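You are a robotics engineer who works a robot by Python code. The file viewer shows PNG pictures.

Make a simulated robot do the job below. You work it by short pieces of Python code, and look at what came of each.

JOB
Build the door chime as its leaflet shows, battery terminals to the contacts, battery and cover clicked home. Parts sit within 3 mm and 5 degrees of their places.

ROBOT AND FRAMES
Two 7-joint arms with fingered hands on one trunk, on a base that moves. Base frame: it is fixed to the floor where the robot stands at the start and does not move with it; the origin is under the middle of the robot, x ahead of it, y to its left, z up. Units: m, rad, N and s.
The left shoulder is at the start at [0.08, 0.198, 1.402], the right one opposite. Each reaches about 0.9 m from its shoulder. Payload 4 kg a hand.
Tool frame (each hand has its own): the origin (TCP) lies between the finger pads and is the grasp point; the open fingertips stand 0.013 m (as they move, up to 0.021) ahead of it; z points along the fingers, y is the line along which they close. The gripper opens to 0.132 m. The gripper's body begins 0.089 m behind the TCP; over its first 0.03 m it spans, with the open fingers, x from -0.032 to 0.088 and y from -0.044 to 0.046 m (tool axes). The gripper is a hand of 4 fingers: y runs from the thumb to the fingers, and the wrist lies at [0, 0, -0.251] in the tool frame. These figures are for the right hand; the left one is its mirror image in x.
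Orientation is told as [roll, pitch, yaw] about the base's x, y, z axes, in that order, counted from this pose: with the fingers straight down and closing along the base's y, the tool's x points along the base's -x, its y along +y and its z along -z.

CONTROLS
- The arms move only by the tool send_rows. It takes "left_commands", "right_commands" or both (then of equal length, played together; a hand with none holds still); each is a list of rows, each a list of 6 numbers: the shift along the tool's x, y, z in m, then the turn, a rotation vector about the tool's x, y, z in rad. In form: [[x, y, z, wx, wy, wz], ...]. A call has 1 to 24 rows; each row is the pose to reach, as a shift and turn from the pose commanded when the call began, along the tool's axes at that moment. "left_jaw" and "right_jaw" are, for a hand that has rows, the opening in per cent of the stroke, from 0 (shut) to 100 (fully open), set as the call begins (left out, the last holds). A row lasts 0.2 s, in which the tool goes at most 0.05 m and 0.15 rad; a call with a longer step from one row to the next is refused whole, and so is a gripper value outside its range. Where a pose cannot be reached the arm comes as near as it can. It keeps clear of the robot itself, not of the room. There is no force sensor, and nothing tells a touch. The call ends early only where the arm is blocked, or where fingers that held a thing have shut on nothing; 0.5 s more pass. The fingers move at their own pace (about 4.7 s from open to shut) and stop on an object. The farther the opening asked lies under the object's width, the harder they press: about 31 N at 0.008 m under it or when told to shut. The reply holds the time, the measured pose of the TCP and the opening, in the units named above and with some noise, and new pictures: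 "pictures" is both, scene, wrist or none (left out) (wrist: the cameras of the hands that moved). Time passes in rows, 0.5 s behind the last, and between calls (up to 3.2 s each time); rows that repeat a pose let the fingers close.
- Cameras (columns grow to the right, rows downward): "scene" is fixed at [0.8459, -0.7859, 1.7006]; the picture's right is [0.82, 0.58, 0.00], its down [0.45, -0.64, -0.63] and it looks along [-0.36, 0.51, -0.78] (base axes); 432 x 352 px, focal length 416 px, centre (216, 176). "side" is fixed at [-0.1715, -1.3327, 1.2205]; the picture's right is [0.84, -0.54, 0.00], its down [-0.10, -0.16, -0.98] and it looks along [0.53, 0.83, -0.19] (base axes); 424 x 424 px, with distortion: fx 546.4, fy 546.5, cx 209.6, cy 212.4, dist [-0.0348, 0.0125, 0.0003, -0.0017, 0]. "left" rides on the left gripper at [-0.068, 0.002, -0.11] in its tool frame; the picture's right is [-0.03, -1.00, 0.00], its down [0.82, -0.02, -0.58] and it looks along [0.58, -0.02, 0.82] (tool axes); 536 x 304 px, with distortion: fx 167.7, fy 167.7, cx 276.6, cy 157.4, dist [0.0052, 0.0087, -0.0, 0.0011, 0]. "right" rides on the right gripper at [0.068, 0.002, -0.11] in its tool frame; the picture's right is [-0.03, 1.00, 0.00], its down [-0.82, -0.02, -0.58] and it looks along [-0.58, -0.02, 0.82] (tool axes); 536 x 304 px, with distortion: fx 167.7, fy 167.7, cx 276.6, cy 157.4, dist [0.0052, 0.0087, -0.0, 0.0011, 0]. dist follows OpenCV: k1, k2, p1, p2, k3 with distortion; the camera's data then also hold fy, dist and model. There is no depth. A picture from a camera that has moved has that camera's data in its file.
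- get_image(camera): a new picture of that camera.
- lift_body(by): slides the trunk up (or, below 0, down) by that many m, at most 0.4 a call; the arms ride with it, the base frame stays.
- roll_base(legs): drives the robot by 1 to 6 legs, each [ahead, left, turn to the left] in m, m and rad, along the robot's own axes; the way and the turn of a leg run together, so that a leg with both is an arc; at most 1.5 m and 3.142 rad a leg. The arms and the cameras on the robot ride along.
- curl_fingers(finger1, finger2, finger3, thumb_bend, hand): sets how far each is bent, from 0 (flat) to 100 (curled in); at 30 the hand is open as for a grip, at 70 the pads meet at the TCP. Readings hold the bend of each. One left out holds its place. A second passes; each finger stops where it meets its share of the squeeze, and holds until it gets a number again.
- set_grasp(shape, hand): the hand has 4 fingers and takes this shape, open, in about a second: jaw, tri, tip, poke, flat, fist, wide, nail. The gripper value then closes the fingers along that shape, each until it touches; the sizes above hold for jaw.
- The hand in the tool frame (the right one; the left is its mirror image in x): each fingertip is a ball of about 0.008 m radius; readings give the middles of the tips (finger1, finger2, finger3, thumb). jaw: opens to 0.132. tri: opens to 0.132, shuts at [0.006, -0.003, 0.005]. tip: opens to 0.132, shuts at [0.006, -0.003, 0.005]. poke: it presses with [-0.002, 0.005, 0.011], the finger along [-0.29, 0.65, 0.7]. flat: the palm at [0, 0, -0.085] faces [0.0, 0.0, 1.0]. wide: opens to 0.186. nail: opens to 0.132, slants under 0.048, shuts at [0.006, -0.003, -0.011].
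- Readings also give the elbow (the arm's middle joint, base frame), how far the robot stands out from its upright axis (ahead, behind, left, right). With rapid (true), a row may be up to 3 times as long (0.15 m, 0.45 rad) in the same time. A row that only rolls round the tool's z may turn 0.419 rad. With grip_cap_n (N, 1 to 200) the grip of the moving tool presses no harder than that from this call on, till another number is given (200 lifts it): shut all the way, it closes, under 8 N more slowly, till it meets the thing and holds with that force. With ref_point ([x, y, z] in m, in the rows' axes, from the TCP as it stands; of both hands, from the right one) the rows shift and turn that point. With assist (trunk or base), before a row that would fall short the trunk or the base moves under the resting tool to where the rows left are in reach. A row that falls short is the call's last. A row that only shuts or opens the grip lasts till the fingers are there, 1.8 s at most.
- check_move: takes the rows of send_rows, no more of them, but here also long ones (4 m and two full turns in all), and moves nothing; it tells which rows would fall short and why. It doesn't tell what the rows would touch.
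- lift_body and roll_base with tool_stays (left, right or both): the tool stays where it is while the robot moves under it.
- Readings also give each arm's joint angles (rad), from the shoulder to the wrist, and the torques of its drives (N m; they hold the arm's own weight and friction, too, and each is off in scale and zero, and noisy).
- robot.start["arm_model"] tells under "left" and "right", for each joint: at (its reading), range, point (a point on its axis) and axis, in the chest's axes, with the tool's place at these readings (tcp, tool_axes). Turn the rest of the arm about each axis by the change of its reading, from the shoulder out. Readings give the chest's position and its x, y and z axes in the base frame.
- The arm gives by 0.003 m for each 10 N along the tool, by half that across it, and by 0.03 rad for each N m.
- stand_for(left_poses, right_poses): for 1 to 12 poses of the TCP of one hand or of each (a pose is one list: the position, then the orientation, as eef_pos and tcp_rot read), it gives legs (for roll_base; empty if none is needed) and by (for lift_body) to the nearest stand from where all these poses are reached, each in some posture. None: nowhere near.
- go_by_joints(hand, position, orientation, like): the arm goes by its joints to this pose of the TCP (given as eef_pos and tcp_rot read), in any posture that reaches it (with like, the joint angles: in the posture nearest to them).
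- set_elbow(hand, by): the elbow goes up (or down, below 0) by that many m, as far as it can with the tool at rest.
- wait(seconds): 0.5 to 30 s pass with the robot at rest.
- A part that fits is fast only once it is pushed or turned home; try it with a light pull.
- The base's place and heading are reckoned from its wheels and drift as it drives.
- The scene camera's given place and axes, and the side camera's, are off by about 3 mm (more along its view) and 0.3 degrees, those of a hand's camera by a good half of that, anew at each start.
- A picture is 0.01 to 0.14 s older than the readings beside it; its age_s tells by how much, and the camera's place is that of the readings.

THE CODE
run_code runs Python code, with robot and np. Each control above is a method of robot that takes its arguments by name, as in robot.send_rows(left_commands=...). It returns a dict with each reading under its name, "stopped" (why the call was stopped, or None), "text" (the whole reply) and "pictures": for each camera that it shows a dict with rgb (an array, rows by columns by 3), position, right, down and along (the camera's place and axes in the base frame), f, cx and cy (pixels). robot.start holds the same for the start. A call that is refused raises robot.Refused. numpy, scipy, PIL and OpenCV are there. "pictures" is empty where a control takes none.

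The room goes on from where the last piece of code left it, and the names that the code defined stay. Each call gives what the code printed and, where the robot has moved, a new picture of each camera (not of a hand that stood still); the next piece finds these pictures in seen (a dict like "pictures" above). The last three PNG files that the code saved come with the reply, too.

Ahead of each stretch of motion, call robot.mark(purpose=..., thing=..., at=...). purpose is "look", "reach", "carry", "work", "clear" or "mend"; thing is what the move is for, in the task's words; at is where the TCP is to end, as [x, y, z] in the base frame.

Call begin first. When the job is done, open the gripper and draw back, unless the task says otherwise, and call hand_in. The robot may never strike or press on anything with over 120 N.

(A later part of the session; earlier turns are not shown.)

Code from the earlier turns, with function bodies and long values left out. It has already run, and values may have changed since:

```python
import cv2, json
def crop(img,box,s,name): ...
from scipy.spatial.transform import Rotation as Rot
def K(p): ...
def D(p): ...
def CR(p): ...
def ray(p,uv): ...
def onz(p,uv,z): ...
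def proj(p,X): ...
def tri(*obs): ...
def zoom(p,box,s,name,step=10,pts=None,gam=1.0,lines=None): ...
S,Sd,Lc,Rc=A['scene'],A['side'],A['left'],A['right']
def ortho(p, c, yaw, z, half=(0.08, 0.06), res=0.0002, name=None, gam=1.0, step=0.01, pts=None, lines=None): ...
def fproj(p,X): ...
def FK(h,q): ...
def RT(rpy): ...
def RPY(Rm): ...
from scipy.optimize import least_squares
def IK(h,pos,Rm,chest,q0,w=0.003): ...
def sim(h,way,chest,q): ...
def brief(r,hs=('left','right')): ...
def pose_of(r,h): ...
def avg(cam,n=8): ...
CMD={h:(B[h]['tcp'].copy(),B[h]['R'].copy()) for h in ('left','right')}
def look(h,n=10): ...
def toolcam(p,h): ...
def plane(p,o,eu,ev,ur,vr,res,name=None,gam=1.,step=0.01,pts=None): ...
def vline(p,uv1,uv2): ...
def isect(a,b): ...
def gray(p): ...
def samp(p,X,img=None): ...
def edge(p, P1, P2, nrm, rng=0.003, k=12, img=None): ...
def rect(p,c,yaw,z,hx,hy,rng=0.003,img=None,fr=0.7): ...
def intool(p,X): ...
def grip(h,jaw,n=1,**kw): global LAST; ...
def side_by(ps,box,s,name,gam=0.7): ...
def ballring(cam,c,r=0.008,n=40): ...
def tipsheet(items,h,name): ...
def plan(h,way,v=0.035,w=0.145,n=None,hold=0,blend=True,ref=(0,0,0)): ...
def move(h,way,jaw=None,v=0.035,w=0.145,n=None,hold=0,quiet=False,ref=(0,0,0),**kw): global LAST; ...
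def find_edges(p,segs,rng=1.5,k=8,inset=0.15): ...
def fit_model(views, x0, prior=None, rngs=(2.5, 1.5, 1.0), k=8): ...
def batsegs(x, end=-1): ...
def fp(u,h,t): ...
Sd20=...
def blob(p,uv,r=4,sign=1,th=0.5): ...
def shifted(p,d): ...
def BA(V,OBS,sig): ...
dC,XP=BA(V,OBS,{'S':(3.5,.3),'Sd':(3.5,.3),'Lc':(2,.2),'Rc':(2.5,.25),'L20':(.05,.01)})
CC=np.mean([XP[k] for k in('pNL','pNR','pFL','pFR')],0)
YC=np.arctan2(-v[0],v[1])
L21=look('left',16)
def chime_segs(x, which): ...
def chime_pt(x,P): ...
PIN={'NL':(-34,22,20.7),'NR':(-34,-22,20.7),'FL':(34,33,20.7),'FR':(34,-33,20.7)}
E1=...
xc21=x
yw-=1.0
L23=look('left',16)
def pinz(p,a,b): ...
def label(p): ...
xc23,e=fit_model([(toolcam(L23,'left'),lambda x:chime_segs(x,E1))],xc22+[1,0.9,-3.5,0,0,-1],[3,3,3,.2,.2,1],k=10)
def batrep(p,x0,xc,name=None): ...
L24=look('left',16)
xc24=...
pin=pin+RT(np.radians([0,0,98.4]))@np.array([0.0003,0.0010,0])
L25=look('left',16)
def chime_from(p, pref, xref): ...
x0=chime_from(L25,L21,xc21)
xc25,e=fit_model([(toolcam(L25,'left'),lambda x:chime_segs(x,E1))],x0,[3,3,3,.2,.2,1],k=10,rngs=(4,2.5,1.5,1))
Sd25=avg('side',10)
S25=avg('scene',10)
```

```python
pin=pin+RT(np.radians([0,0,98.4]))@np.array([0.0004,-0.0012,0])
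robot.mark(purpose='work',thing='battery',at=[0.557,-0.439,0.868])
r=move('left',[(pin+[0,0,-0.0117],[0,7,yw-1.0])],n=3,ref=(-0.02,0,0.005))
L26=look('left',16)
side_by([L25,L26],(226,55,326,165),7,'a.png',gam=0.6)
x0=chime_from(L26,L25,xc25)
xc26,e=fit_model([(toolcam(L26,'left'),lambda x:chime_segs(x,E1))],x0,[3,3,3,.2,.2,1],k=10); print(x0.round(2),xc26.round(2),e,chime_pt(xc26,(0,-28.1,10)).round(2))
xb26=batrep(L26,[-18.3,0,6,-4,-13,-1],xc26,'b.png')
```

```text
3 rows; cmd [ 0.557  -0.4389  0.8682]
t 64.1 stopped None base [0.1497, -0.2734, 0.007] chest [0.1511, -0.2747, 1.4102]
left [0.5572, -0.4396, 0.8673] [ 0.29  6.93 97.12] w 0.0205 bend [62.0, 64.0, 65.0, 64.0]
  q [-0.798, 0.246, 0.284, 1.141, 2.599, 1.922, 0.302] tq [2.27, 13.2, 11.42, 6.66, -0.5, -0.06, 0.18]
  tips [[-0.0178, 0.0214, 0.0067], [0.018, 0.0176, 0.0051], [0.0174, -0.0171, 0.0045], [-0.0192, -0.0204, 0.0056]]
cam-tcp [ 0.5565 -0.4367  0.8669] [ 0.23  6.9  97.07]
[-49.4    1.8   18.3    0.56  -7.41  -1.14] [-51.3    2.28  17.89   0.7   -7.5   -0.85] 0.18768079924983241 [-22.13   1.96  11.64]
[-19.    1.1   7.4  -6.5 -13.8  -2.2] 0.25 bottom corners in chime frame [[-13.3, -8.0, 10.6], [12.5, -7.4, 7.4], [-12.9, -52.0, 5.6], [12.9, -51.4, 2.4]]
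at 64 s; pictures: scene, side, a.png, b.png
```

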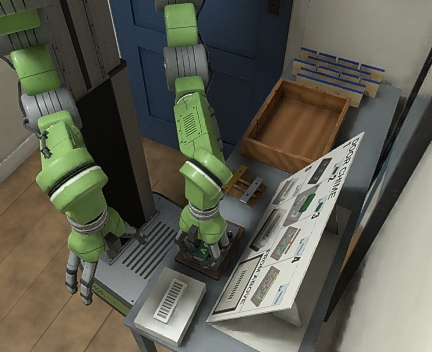

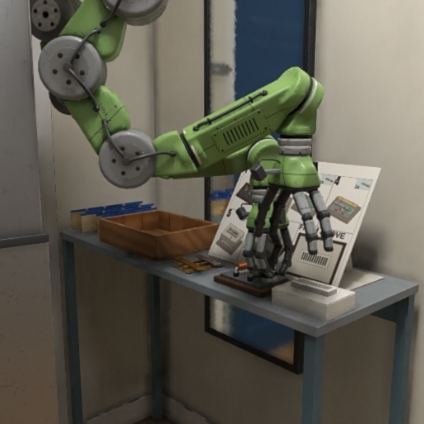

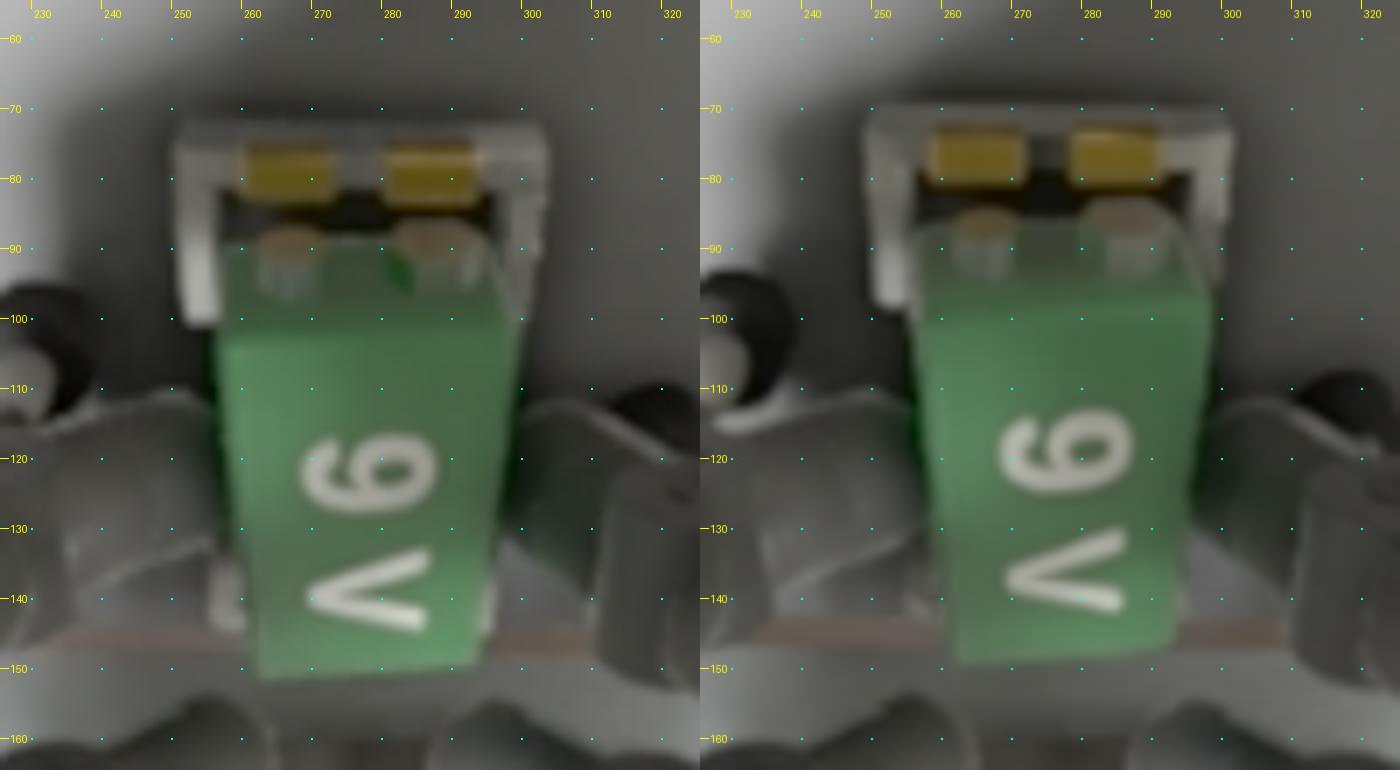

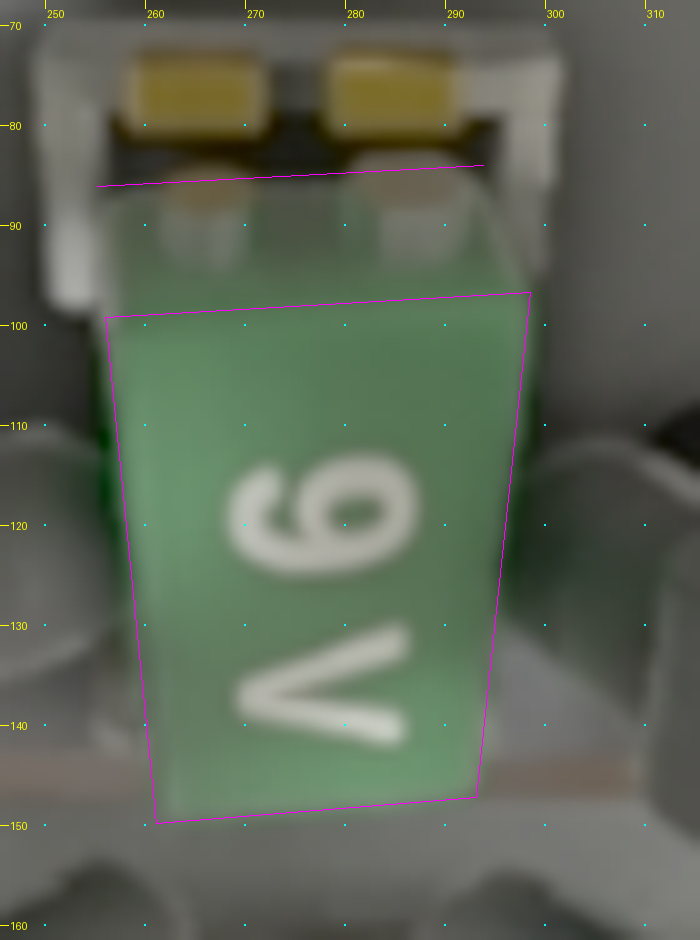

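```python
robot.mark(purpose='work',thing='battery',at=[0.553,-0.4225,0.885])
r=grip('left',0.031,n=4)
L27=look('left',12)
x0=chime_from(L27,L26,xc26)
xc27,e=fit_model([(toolcam(L27,'left'),lambda x:chime_segs(x,E1))],x0,[3,3,3,.2,.2,1],k=10); print(xc27.round(2),e)
xb27=batrep(L27,xb26[:6],xc27)
# commanded place of the battery's top middle, from the hand camera
tp=CMD['left'][0]+CMD['left'][1]@chime_pt(xc27,(0,-31.5,27))/1000; print(tp)
up=CMD['left'][0]+[0,0,0.016]
r=move('left',[(up,[0,5,97.5]),([tp[0],tp[1],0.887],[0,0,98.4])],v=0.008)
r=grip('left',0.002,grip_cap_n=20)
L28=look('left',12)
side_by([L27,L28],(226,70,326,180),7,'a.png',gam=0.6)
x0=chime_from(L28,L27,xc27)
xc28,e=fit_model([(toolcam(L28,'left'),lambda x:chime_segs(x,[((-45.5,45,0),(-45.5,-5,0)),((45.5,45,0),(45.5,-5,0)),((-56,45,-6.6),(-56,-5,-6.6)),((56,45,-6.6),(56,-5,-6.6))]+E1[4:7]))],x0,[3,3,3,.2,.2,1],k=10); print(x0.round(2),xc28.round(2),e,chime_pt(xc28,(0,-30.1,16)).round(1))
```

```text
t 66.2 stopped None base [0.1497, -0.2735, 0.007] chest [0.1498, -0.2757, 1.4118]
left [0.5552, -0.4398, 0.8699] [ 0.17  6.88 97.35] w 0.0297 bend [59.0, 61.0, 61.0, 61.0]
  q [-0.799, 0.244, 0.288, 1.145, 2.594, 1.929, 0.304] tq [3.65, 12.93, 10.18, 5.29, -1.18, -0.86, 0.14]
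  tips [[-0.0177, 0.025, 0.0065], [0.0178, 0.0223, 0.0051], [0.0182, -0.0219, 0.0052], [-0.0187, -0.0239, 0.0061]]
cam-tcp [ 0.5556 -0.4377  0.8691] [ 0.27  6.88 97.23]
[-52.65  -0.62  19.94   0.62  -7.1   -1.45] 0.14887251514283326
[-20.   -1.4   8.6  -6.3 -14.2  -2.3] 0.16 bottom corners in chime frame [[-13.7, -8.2, 11.5], [12.1, -7.8, 8.4], [-13.8, -52.1, 5.9], [12.0, -51.8, 2.8]]
[ 0.55589115 -0.42063346  0.86894385]
6 rows; cmd [ 0.5559 -0.4206  0.887 ]
t 67.9 stopped None base [0.1497, -0.2734, 0.007] chest [0.151, -0.2755, 1.4126]
left [0.5556, -0.4226, 0.8873] [ 0.06 -0.06 98.2 ] w 0.0318 bend [61.0, 61.0, 61.0, 60.0]
  q [-0.815, 0.251, 0.349, 1.112, 2.414, 2.119, 0.229] tq [2.04, 12.66, 10.52, 5.65, -0.25, 0.17, 0.27]
  tips [[-0.018, 0.0232, 0.0051], [0.0178, 0.0231, 0.0045], [0.0179, -0.0224, 0.0046], [-0.0195, -0.0243, 0.0043]]
t 69.8 stopped None base [0.1497, -0.2735, 0.007] chest [0.1508, -0.2755, 1.4126]
left [0.5555, -0.4225, 0.8872] [ 0.06 -0.06 98.2 ] w 0.0 bend [71.0, 70.0, 71.0, 70.0]
  q [-0.815, 0.251, 0.349, 1.114, 2.414, 2.117, 0.229] tq [2.02, 12.55, 10.26, 5.31, -0.33, 0.26, 0.26]
  tips [[-0.0185, 0.0056, 0.0062], [0.0187, 0.0075, 0.0056], [0.0182, -0.0053, 0.0063], [-0.017, -0.0069, 0.0064]]
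cam-tcp [ 0.5554 -0.4204  0.8855] [ 0.05 -0.   98.21]
[-32.8    0.8   42.5    0.32  -0.22  -0.48] [-32.94  -0.57  43.38   0.11  -0.22  -0.88] 0.1729871515538669 [-2.8 -1.  27.5]
at 70 s; pictures: scene, left, side, a.png
```

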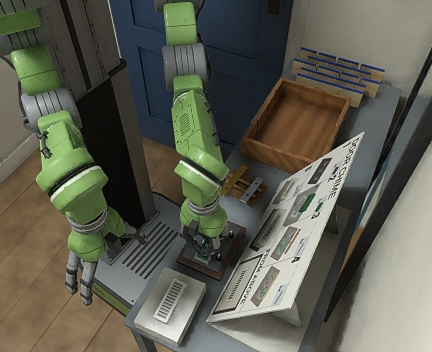

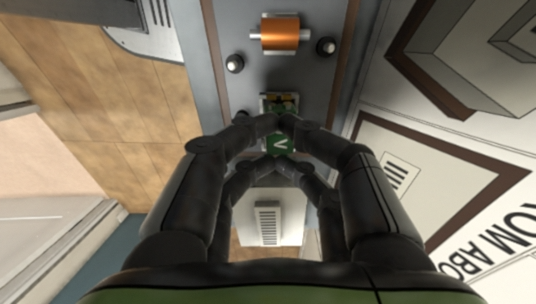

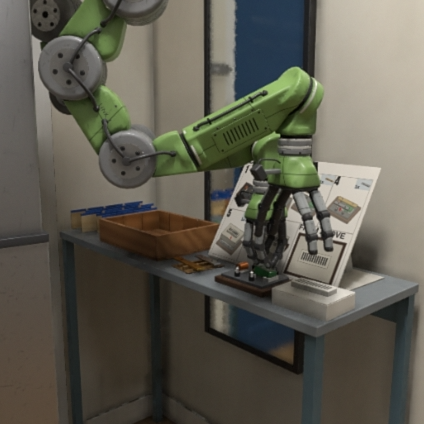

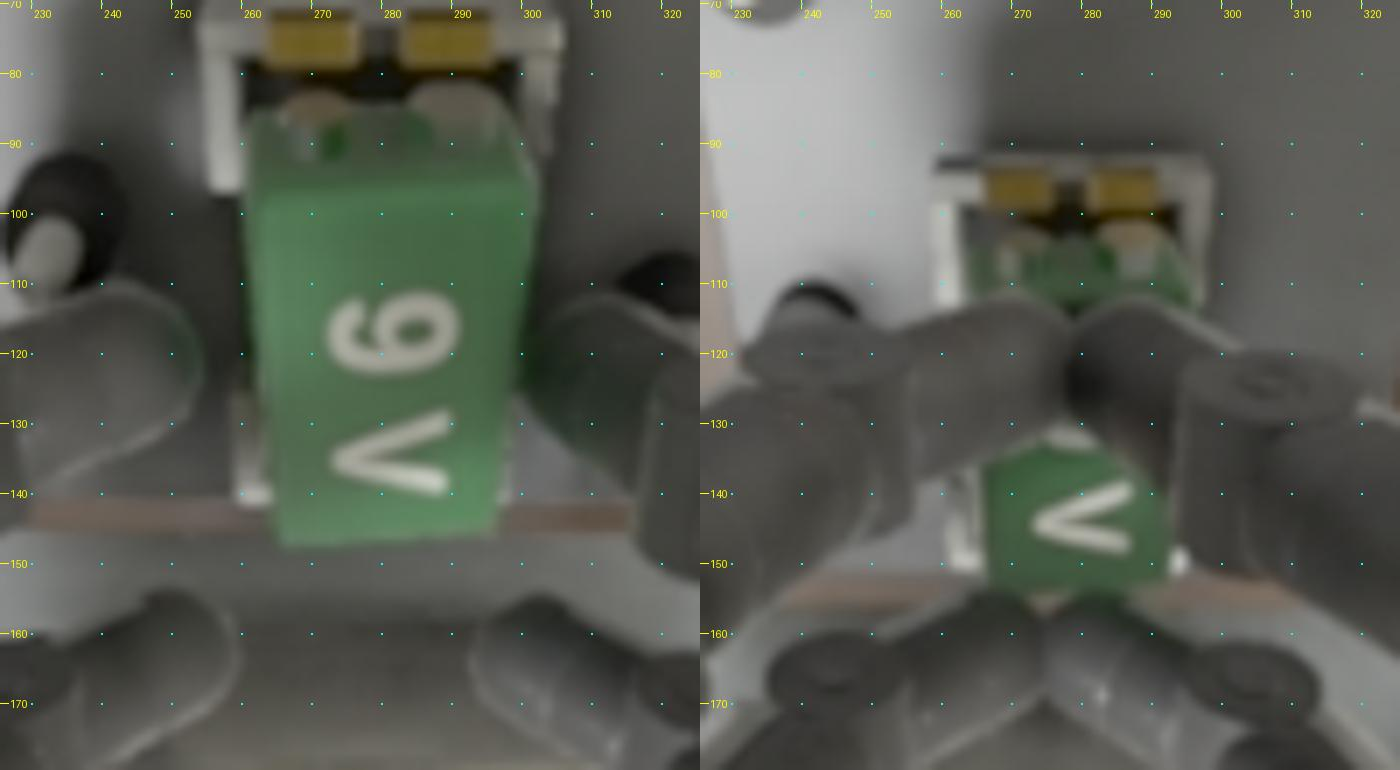

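```python
Sd28=avg('side',8); S28=avg('scene',8); TQ0=np.array([2.03,12.6,10.4,5.45,-0.3,0.22,0.26])
def force(r,h,tq0):
    q=np.array(r[h+'_joint angles']); p0=FK(h,q)[0]
    J=np.array([(FK(h,q+1e-5*np.eye(7)[i])[0]-p0)/1e-5 for i in range(7)]); w=1/np.array([.35,.7,.5,.3,.15,.2,.1])
    F=np.linalg.lstsq(J*w[:,None],-(np.array(r[h+'_joint torques'])-tq0)*w,rcond=None)[0]; print('force on hand',F.round(1)); return F
EC=[((-45.5,45,0),(-45.5,-5,0)),((45.5,45,0),(45.5,-5,0)),((-56,45,-6.6),(-56,-5,-6.6)),((56,45,-6.6),(56,-5,-6.6))]+E1[4:7]
tp=CMD['left'][0]+CMD['left'][1]@np.array([-0.0018,-0.0003,0])
robot.mark(purpose='work',thing='battery',at=[tp[0],tp[1],0.872])
r=move('left',[([tp[0],tp[1],0.884],[0,0,98.6]),([tp[0],tp[1],0.872],[0,0,98.6])],v=0.003); force(r,'left',TQ0)
L29=look('left',12); Sd29=avg('side',8)
side_by([L28,L29],(226,80,326,190),7,'a.png',gam=0.6)
side_by([Sd28,Sd29],(240,255,285,290),16,'c.png',gam=0.5)
```

```text
7 rows; cmd [ 0.5559 -0.4188  0.872 ]
t 71.7 stopped None base [0.1497, -0.2734, 0.007] chest [0.1507, -0.2744, 1.4113]
left [0.5569, -0.4188, 0.875] [ 0.    0.   98.84] w 0.0008 bend [72.0, 71.0, 72.0, 69.0]
  q [-0.812, 0.262, 0.319, 1.096, 2.442, 2.068, 0.264] tq [1.45, 11.42, 8.45, 3.99, -0.17, 0.01, 0.27]
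  tips [[-0.0184, 0.0046, 0.0051], [0.0181, 0.0072, 0.0042], [0.0179, -0.0046, 0.0039], [-0.0181, -0.0069, 0.004]]
force on hand [-0.9  2.2  6.2]
cam-tcp [ 0.555  -0.4165  0.8742] [-0.02 -0.05 98.82]
at 72 s; pictures: scene, left, side, a.png, c.png
```

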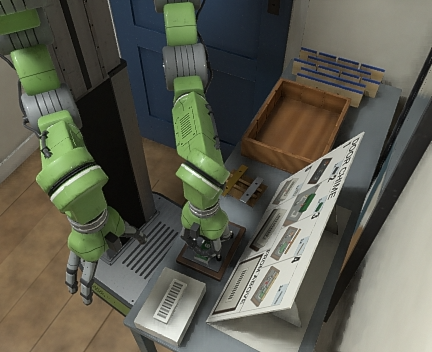

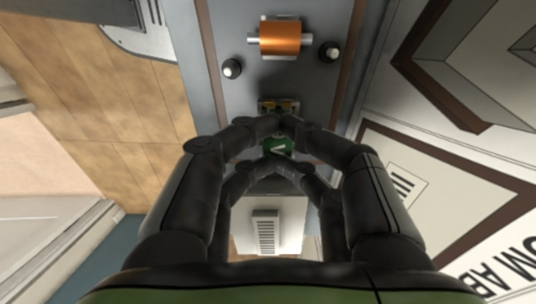

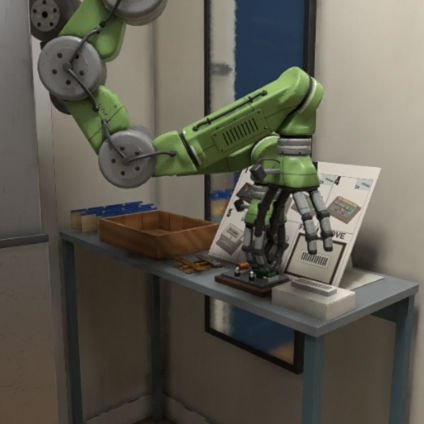

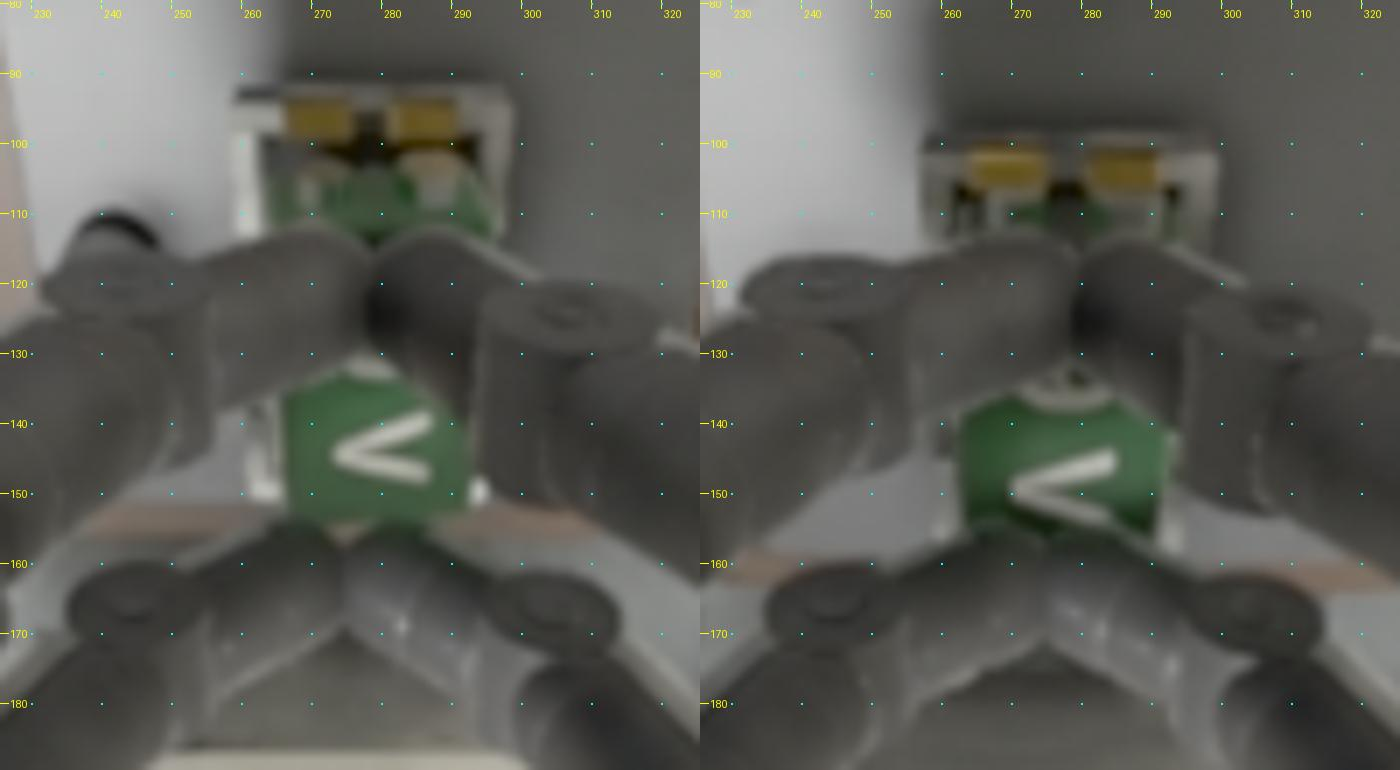

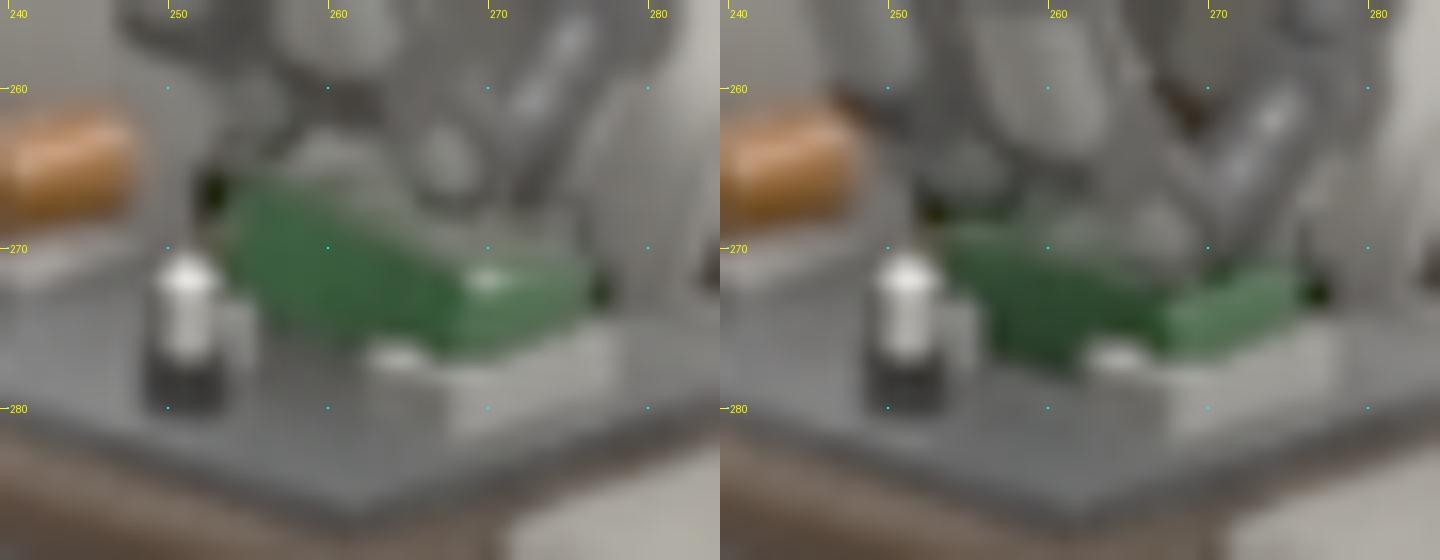

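```python
robot.mark(purpose='work',thing='battery',at=[tp[0],tp[1],0.864])
r=move('left',[([tp[0],tp[1],0.864],[0,0,98.6])],v=0.002); force(r,'left',TQ0)
L30=look('left',12); Sd30=avg('side',8)
side_by([L29,L30],(226,80,326,190),7,'a.png',gam=0.6)
side_by([Sd29,Sd30],(240,255,285,290),16,'c.png',gam=0.5)
EC2=[((-45.5,50,0),(-45.5,5,0)),((45.5,50,0),(45.5,5,0)),((-56,50,-6.6),(-56,5,-6.6)),((56,50,-6.6),(56,5,-6.6))]+[E1[4],((-40,-74,-6.6),(-24,-74,-6.6)),((24,-74,-6.6),(38,-74,-6.6))]
for p in (L29,L30):
    x,e=fit_model([(toolcam(p,'left'),lambda x:chime_segs(x,EC2))],chime_from(p,L28,xc28),[3,3,3,.2,.2,1],k=10); print(x.round(2),e)
xc30=x
```

```text
6 rows; cmd [ 0.5559 -0.4188  0.864 ]
t 73.1 stopped None base [0.1497, -0.2734, 0.007] chest [0.1481, -0.273, 1.4119]
left [0.5556, -0.4195, 0.873] [-0.23 -0.11 98.78] w 0.0 bend [72.0, 71.0, 72.0, 72.0]
  q [-0.815, 0.276, 0.309, 1.084, 2.445, 2.054, 0.274] tq [0.25, 6.98, 4.3, 0.27, 0.51, -0.62, 0.24]
  tips [[-0.0181, 0.0038, 0.0035], [0.0185, 0.0065, 0.0042], [0.0176, -0.0035, 0.0036], [-0.0179, -0.0051, 0.0036]]
force on hand [-3.2  8.3 22.4]
cam-tcp [ 0.5569 -0.4186  0.8735] [-0.3  -0.11 98.82]
[-32.35  -0.03  31.84  -0.05  -0.3   -0.14] 0.28259954879108806
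[-31.29  -0.13  31.17  -0.42  -0.8   -0.83] 0.3055534058214725
at 73 s; pictures: scene, side, a.png, c.png
```

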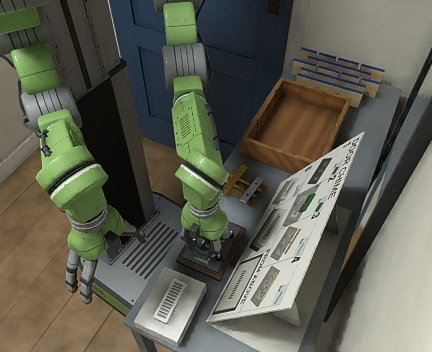

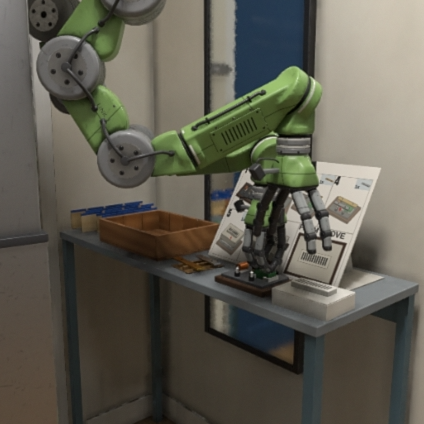

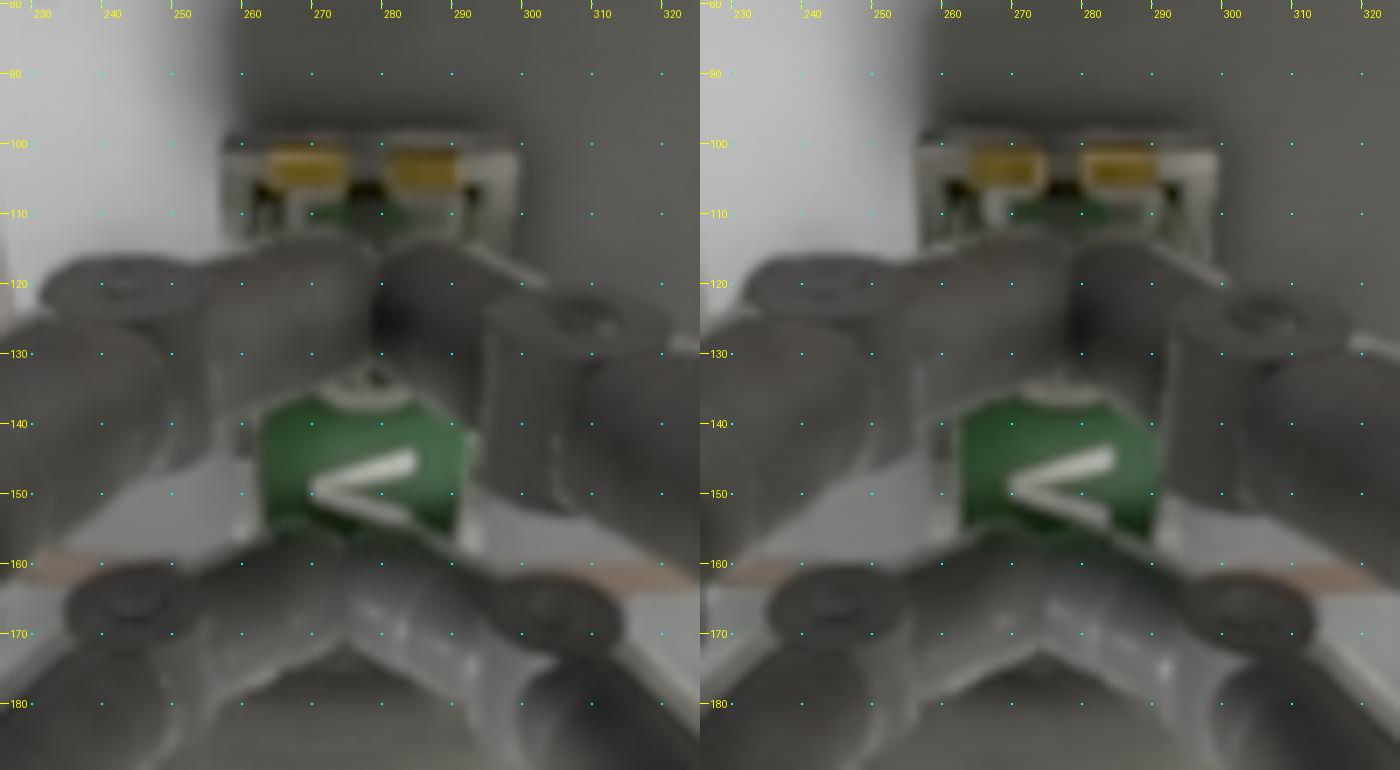

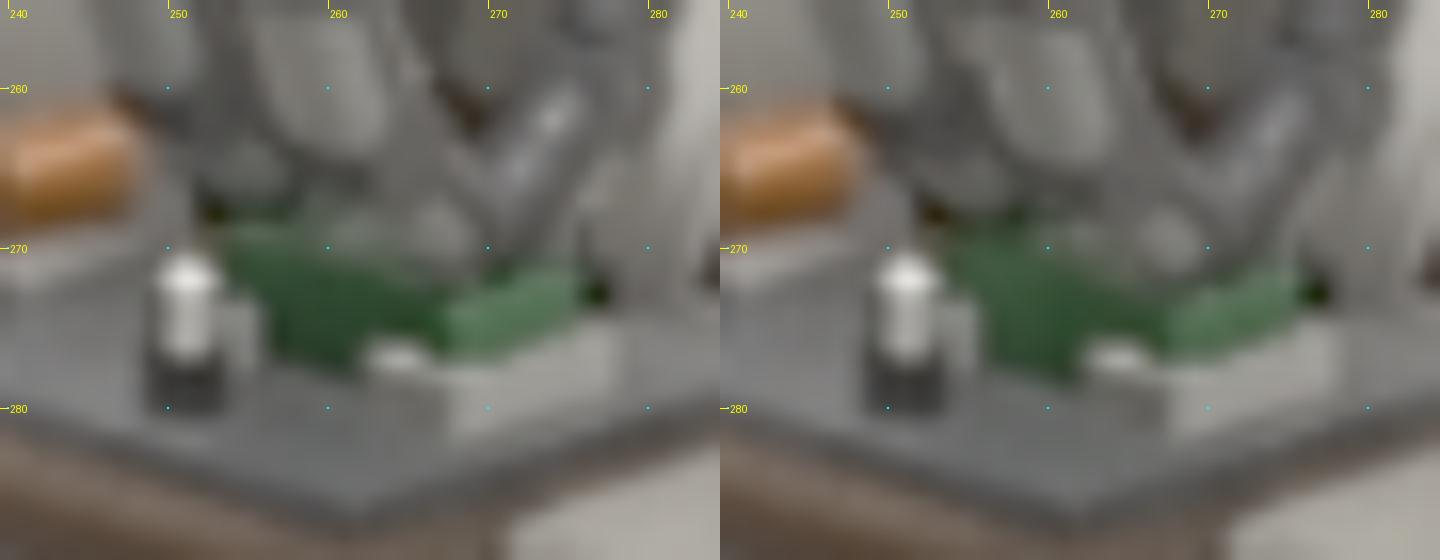

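```python
def fixS(p): return shifted(p,dC['S'])
def fixD(p): return shifted(p,dC['Sd'])
def wpt(x,P): return (np.array([x[0],x[1],x[2]])+np.array(P,float)@Rot.from_euler('z',x[3],degrees=True).as_matrix().T)/1000
ES=[((-56,74,-6.6),(-56,-20,-6.6)),((-56,74,-6.6),(56,74,-6.6)),((45.5,62.5,0),(45.5,-62.5,0)),((-45.5,-62.5,0),(45.5,-62.5,0))]
ED=[((-45.5,62.5,0),(-45.5,-62.5,0)),((-45.5,-62.5,0),(45.5,-62.5,0))]
def shift2(p0,p1,box):
    a=p0['rgb'].mean(-1).astype(np.float32)[box[1]:box[3],box[0]:box[2]].copy(); b=p1['rgb'].mean(-1).astype(np.float32)
    Wm=np.array([[1,0,box[0]],[0,1,box[1]]],np.float32); cc,Wm=cv2.findTransformECC(a,b,Wm,cv2.MOTION_TRANSLATION,(3,200,1e-6),None,1); return (Wm[:,2]-box[:2]).round(2),round(cc,2)
feat=[(fixD(Sd),Sd30,(209,271,222,285),(-56,74,-10)),(fixD(Sd),Sd30,(252,284,268,300),(-54,-72,-8)),(fixD(Sd),Sd30,(231,269,241,279),(-34,22,6)),(fixS(S),avg('scene',6),(208,268,224,283),(54,-72,-8)),(fixS(S),avg('scene',6),(236,222,248,236),(54,72,-8))]
XW0=np.r_[CC*1000,np.degrees(YC)]; ob=[]
for p0,p1,box,P_ in feat:
    d,cc=shift2(p0,p1,box); print(d,cc); ob.append((p0,P_,fproj(p0,wpt(XW0,P_))[0]+d))
s=least_squares(lambda y:np.concatenate([fproj(p,wpt([y[0],y[1],XW0[2],y[2]],P_))[0]-uv for p,P_,uv in ob]),XW0[[0,1,3]]); XW=np.array([s.x[0],s.x[1],XW0[2],s.x[2]]); print(XW0.round(2),XW.round(2),s.fun.round(2))
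def boxlines(x,x0,x1,y0,y1,z0,z1):
    return [wpt(x,[(x0,y0,z),(x0,y1,z),(x1,y1,z),(x1,y0,z),(x0,y0,z)]) for z in (z0,z1)]+[wpt(x,[(x0,y1,z0),(x0,y1,z1)])]
zoom(fixD(Sd30),(243,260,283,290),30,'a.png',gam=0.5,step=5,lines=boxlines(XW,-13,13,-8,-52.3,0,17)+[wpt(XW,[(-16.8,-40,0),(-16.8,-56,0),(-16.8,-56,10),(-16.8,-40,10),(-16.8,-40,0)])],pts=wpt(XW,[PIN['NR']]))
```

```text
[ 1.02 -0.1 ] 0.99
[ 1.57 -0.16] 0.91
[1.1  0.02] 0.95
[1.64 0.57] 0.78
[1.14 0.33] 0.95
[ 548.39 -390.27  840.81    8.46] [ 551.61 -390.02  840.81    9.02] [ 0.02 -0.04 -0.02 -0.17  0.04 -0.23 -0.01  0.05 -0.14 -0.02]
at 73 s; pictures: a.png
```

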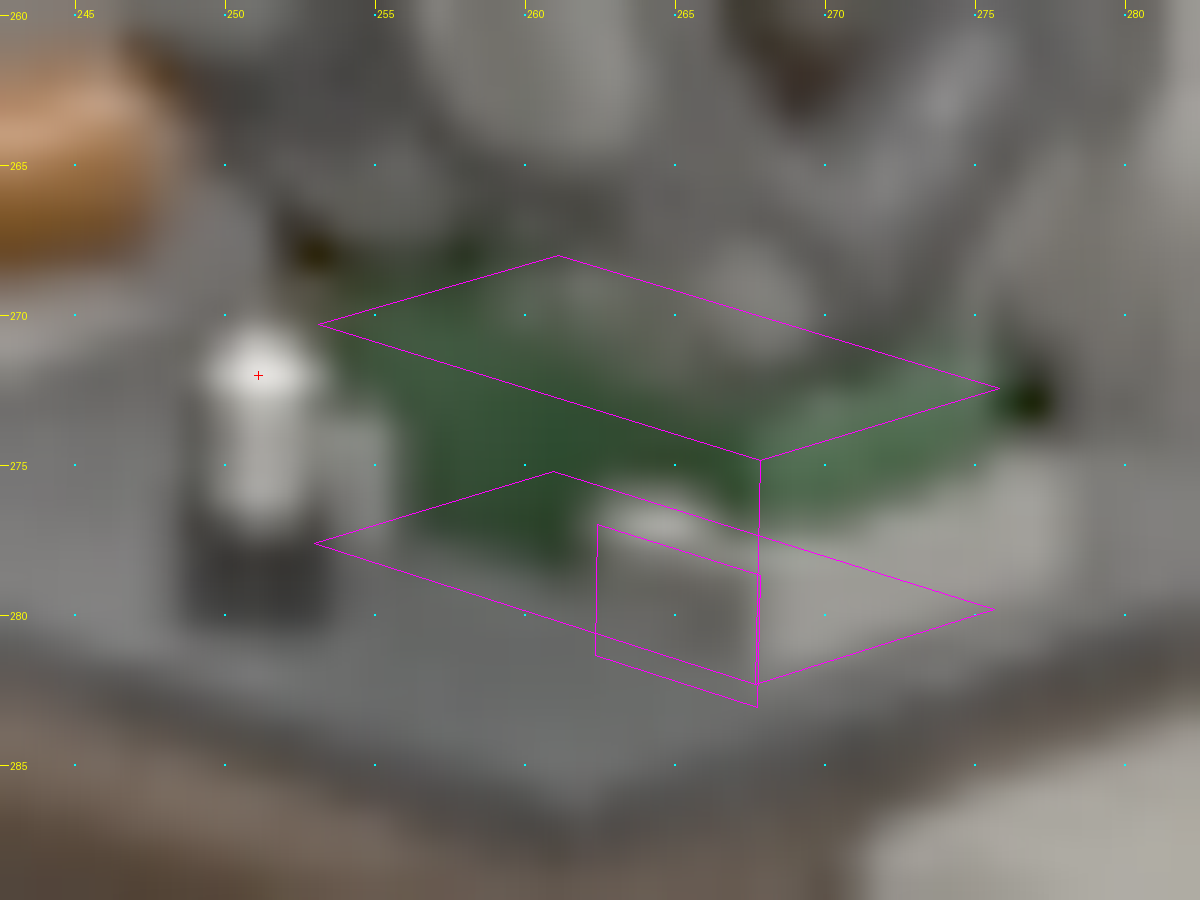

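```python
tp=tp+np.array([-0.0005,0.0012,0])
robot.mark(purpose='work',thing='battery',at=[tp[0],tp[1],0.856])
r=move('left',[([tp[0],tp[1],0.856],[0,0,98.7])],v=0.002); force(r,'left',TQ0)
L31=look('left',12); Sd31=avg('side',8)
side_by([L30,L31],(226,80,326,190),7,'a.png',gam=0.6)
side_by([Sd30,Sd31],(240,255,285,290),16,'c.png',gam=0.5)
xc31,e=fit_model([(toolcam(L31,'left'),lambda x:chime_segs(x,EC2))],chime_from(L31,L28,xc28),[3,3,3,.2,.2,1],k=10); print(xc31.round(2),e)
```

```text
6 rows; cmd [ 0.5554 -0.4176  0.856 ]
t 74.4 stopped None base [0.1497, -0.2734, 0.007] chest [0.1459, -0.2709, 1.4119]
left [0.5556, -0.4195, 0.8728] [-0.74  0.11 98.78] w 0.0 bend [72.0, 71.0, 72.0, 72.0]
  q [-0.815, 0.278, 0.305, 1.084, 2.449, 2.042, 0.281] tq [1.54, 0.68, -1.81, -4.42, 0.63, -1.27, 0.2]
  tips [[-0.0181, 0.0038, 0.0035], [0.0185, 0.0065, 0.0042], [0.0176, -0.0035, 0.0036], [-0.0183, -0.0051, 0.0041]]
force on hand [-6.3 10.3 40. ]
cam-tcp [ 0.5563 -0.4189  0.8732] [-0.68  0.09 98.85]
[-31.4    0.14  30.85  -0.81  -1.    -0.63] 0.33868737682378164
at 74 s; pictures: scene, side, a.png, c.png
```

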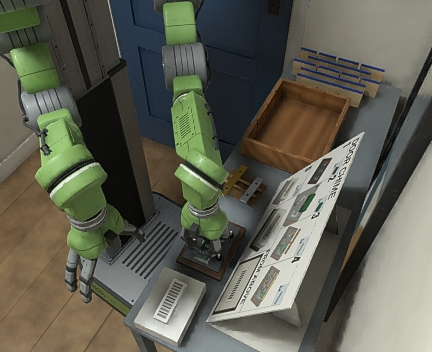

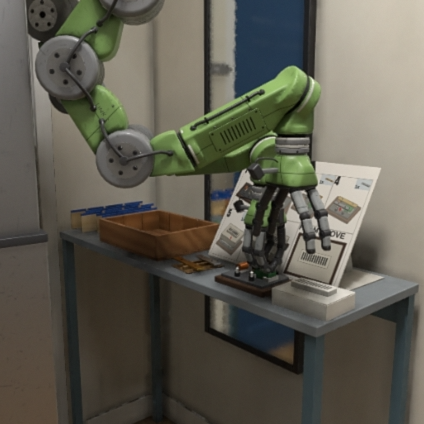

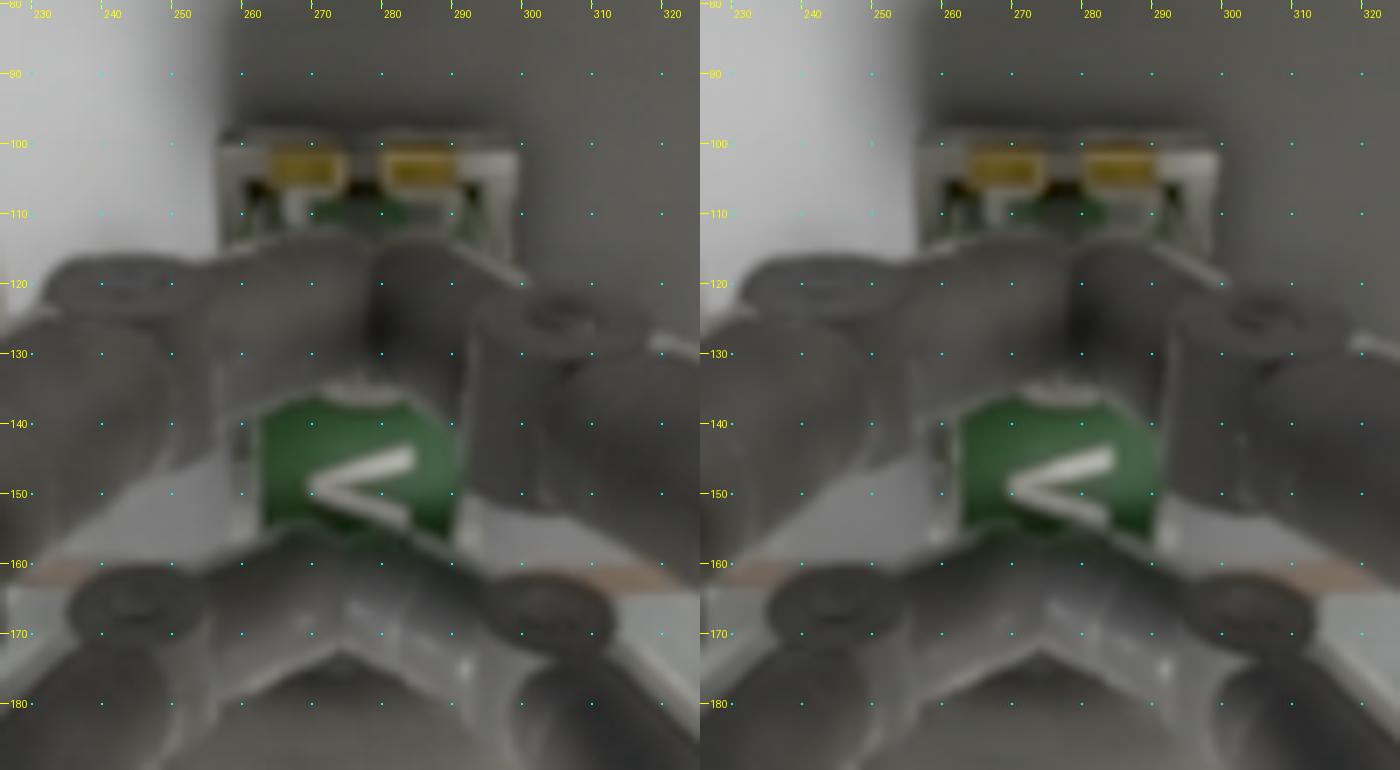

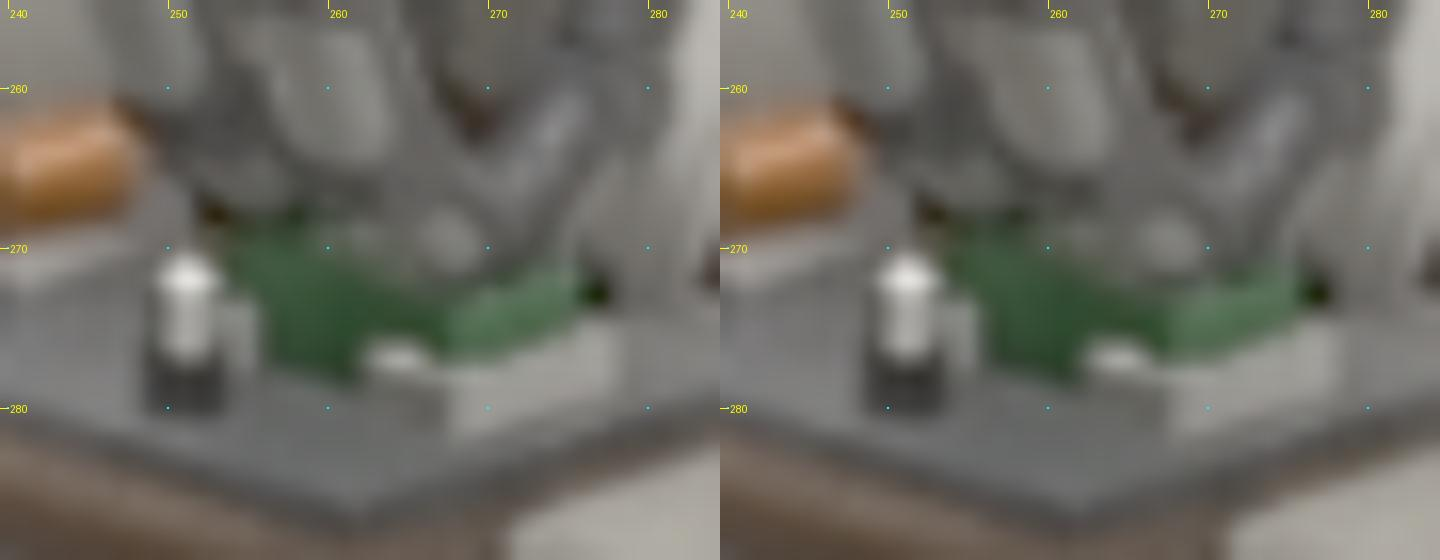

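```python
robot.mark(purpose='work',thing='battery',at=[0.5557,-0.4182,0.8645])
bx,by_=0.5557,-0.4182
r=move('left',[([bx,by_,0.8775],[0,0,98.9])],v=0.007,quiet=True)
r=grip('left',0.033)
r=move('left',[([bx,by_,0.8645],[0,0,98.9])],v=0.006); force(r,'left',TQ0)
L32=look('left',12); Sd32=avg('side',8)
EC3=EC2
xc32,e=fit_model([(toolcam(L32,'left'),lambda x:chime_segs(x,EC2))],chime_from(L32,L28,xc28),[3,3,3,.2,.2,1],k=10); print(xc32.round(2),e)
xb32=batrep(L32,np.r_[chime_pt(xc32,(0,-30.1,12)),0,0,0],xc32)
zoom(L32,(216,80,336,195),8,'a.png',gam=0.6)
```

```text
t 77.1 stopped None base [0.1497, -0.2734, 0.007] chest [0.1506, -0.2749, 1.4108]
left [0.5567, -0.4188, 0.8774] [ 0.06 -0.06 98.72] w 0.0349 bend [59.0, 60.0, 60.0, 59.0]
  q [-0.812, 0.257, 0.328, 1.103, 2.435, 2.082, 0.255] tq [2.23, 12.48, 10.27, 5.33, -0.28, 0.27, 0.26]
  tips [[-0.0178, 0.0249, 0.0058], [0.0177, 0.0251, 0.005], [0.0191, -0.0251, 0.0051], [-0.0182, -0.0244, 0.0051]]
4 rows; cmd [ 0.5557 -0.4182  0.8645]
t 78.2 stopped None base [0.1497, -0.2735, 0.007] chest [0.1508, -0.275, 1.4108]
left [0.5558, -0.4192, 0.8633] [ 0.17 -0.06 98.72] w 0.0339 bend [60.0, 60.0, 60.0, 60.0]
  q [-0.812, 0.271, 0.297, 1.082, 2.466, 2.025, 0.286] tq [1.84, 12.18, 10.19, 5.67, -0.32, 0.18, 0.31]
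  tips [[-0.0178, 0.0249, 0.0058], [0.0177, 0.0251, 0.005], [0.0191, -0.0251, 0.0051], [-0.0182, -0.0244, 0.0051]]
force on hand [-0.   0.1  0.1]
cam-tcp [ 0.5557 -0.4183  0.8625] [ 0.12 -0.1  98.72]
[-30.78  -0.64  20.45  -0.18   0.18  -0.97] 0.19719139059749052
[-0.  -0.5  9.8 -1.   4.   0.7] 0.25 bottom corners in chime frame [[-13.2, -8.9, 1.0], [12.8, -9.7, 0.6], [-14.5, -53.0, 4.0], [11.5, -53.8, 3.6]]
at 78 s; pictures: scene, right, left, side, a.png
```

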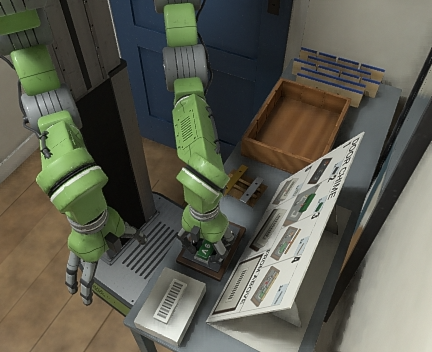

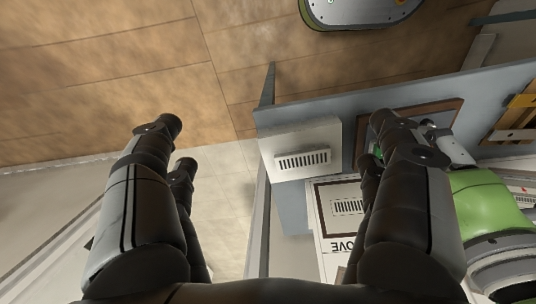

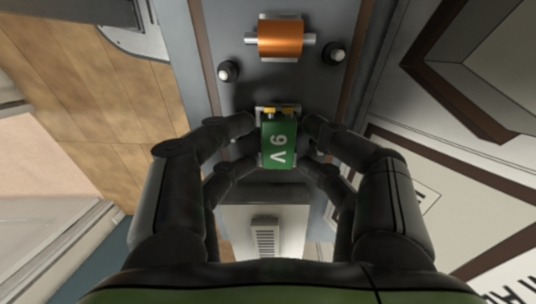

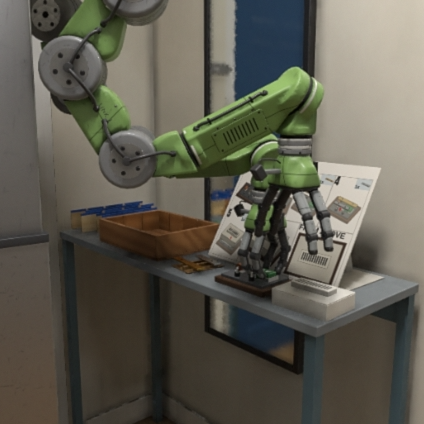

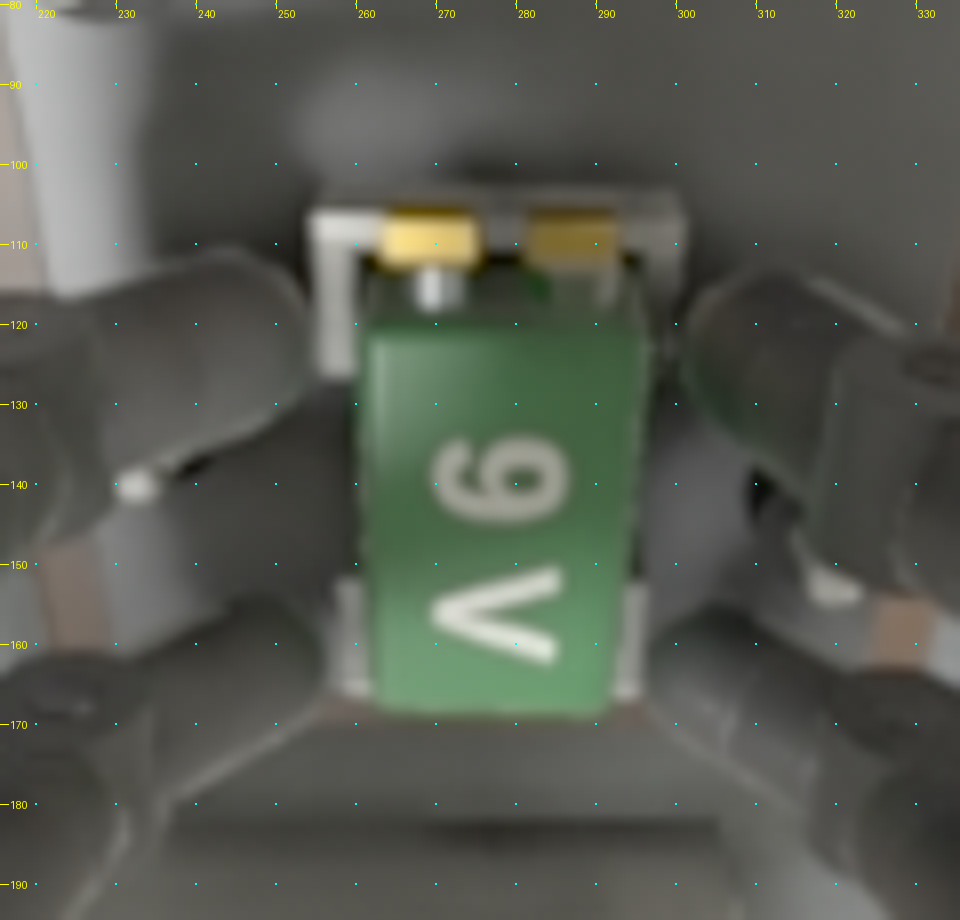

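```python
robot.mark(purpose='work',thing='battery',at=[bx,by_,0.8697])
r=move('left',[([bx+0.0002,by_,0.8657],[0,0,98.9])],jaw=0.0235,n=1,hold=5,grip_cap_n=8); force(r,'left',TQ0)
L33=look('left',12); Sd33=avg('side',8)
r=move('left',[([bx+0.0002,by_,0.8697],[0,0,98.9])],n=3); force(r,'left',TQ0)
L34=look('left',12); Sd34=avg('side',8)
side_by([L33,L34],(226,80,326,190),7,'a.png',gam=0.6)
side_by([Sd33,Sd34],(235,255,285,302),14,'c.png',gam=0.5)
print(shift2(Sd33,Sd34,(254,284,269,300)),shift2(Sd33,Sd34,(209,271,222,285)))
```

```text
6 rows; cmd [ 0.5559 -0.4182  0.8657]
t 79.9 stopped None base [0.1497, -0.2734, 0.007] chest [0.1507, -0.275, 1.4108]
left [0.5574, -0.4174, 0.8659] [ 0.06 -0.06 98.72] w 0.0249 bend [63.0, 63.0, 63.0, 62.0]
  q [-0.81, 0.265, 0.3, 1.087, 2.463, 2.03, 0.281] tq [2.06, 12.55, 10.4, 5.7, -0.29, 0.2, 0.28]
  tips [[-0.0174, 0.0192, 0.0056], [0.018, 0.0183, 0.0049], [0.0176, -0.0187, 0.0052], [-0.0183, -0.019, 0.0045]]
force on hand [-0.  -0.  -0.4]
cam-tcp [ 0.5555 -0.4172  0.8634] [-0.01  0.04 98.72]
3 rows; cmd [ 0.5559 -0.4182  0.8697]
t 81.0 stopped None base [0.1497, -0.2734, 0.007] chest [0.1508, -0.2749, 1.4109]
left [0.5563, -0.4199, 0.87] [-0.11  0.06 98.78] w 0.0242 bend [64.0, 64.0, 64.0, 63.0]
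  q [-0.812, 0.262, 0.311, 1.096, 2.454, 2.047, 0.274] tq [1.87, 11.57, 9.82, 5.14, -0.46, 0.06, 0.22]
  tips [[-0.0179, 0.0184, 0.0041], [0.018, 0.0188, 0.0047], [0.0183, -0.0179, 0.0044], [-0.018, -0.0175, 0.0041]]
force on hand [-0.6  0.2  1.9]
cam-tcp [ 0.5561 -0.4167  0.8698] [-0.14 -0.03 98.72]
(array([0.04, 0.11]), 0.99) (array([0.11, 0.07]), 1.0)
at 81 s; pictures: scene, left, side, a.png, c.png
```

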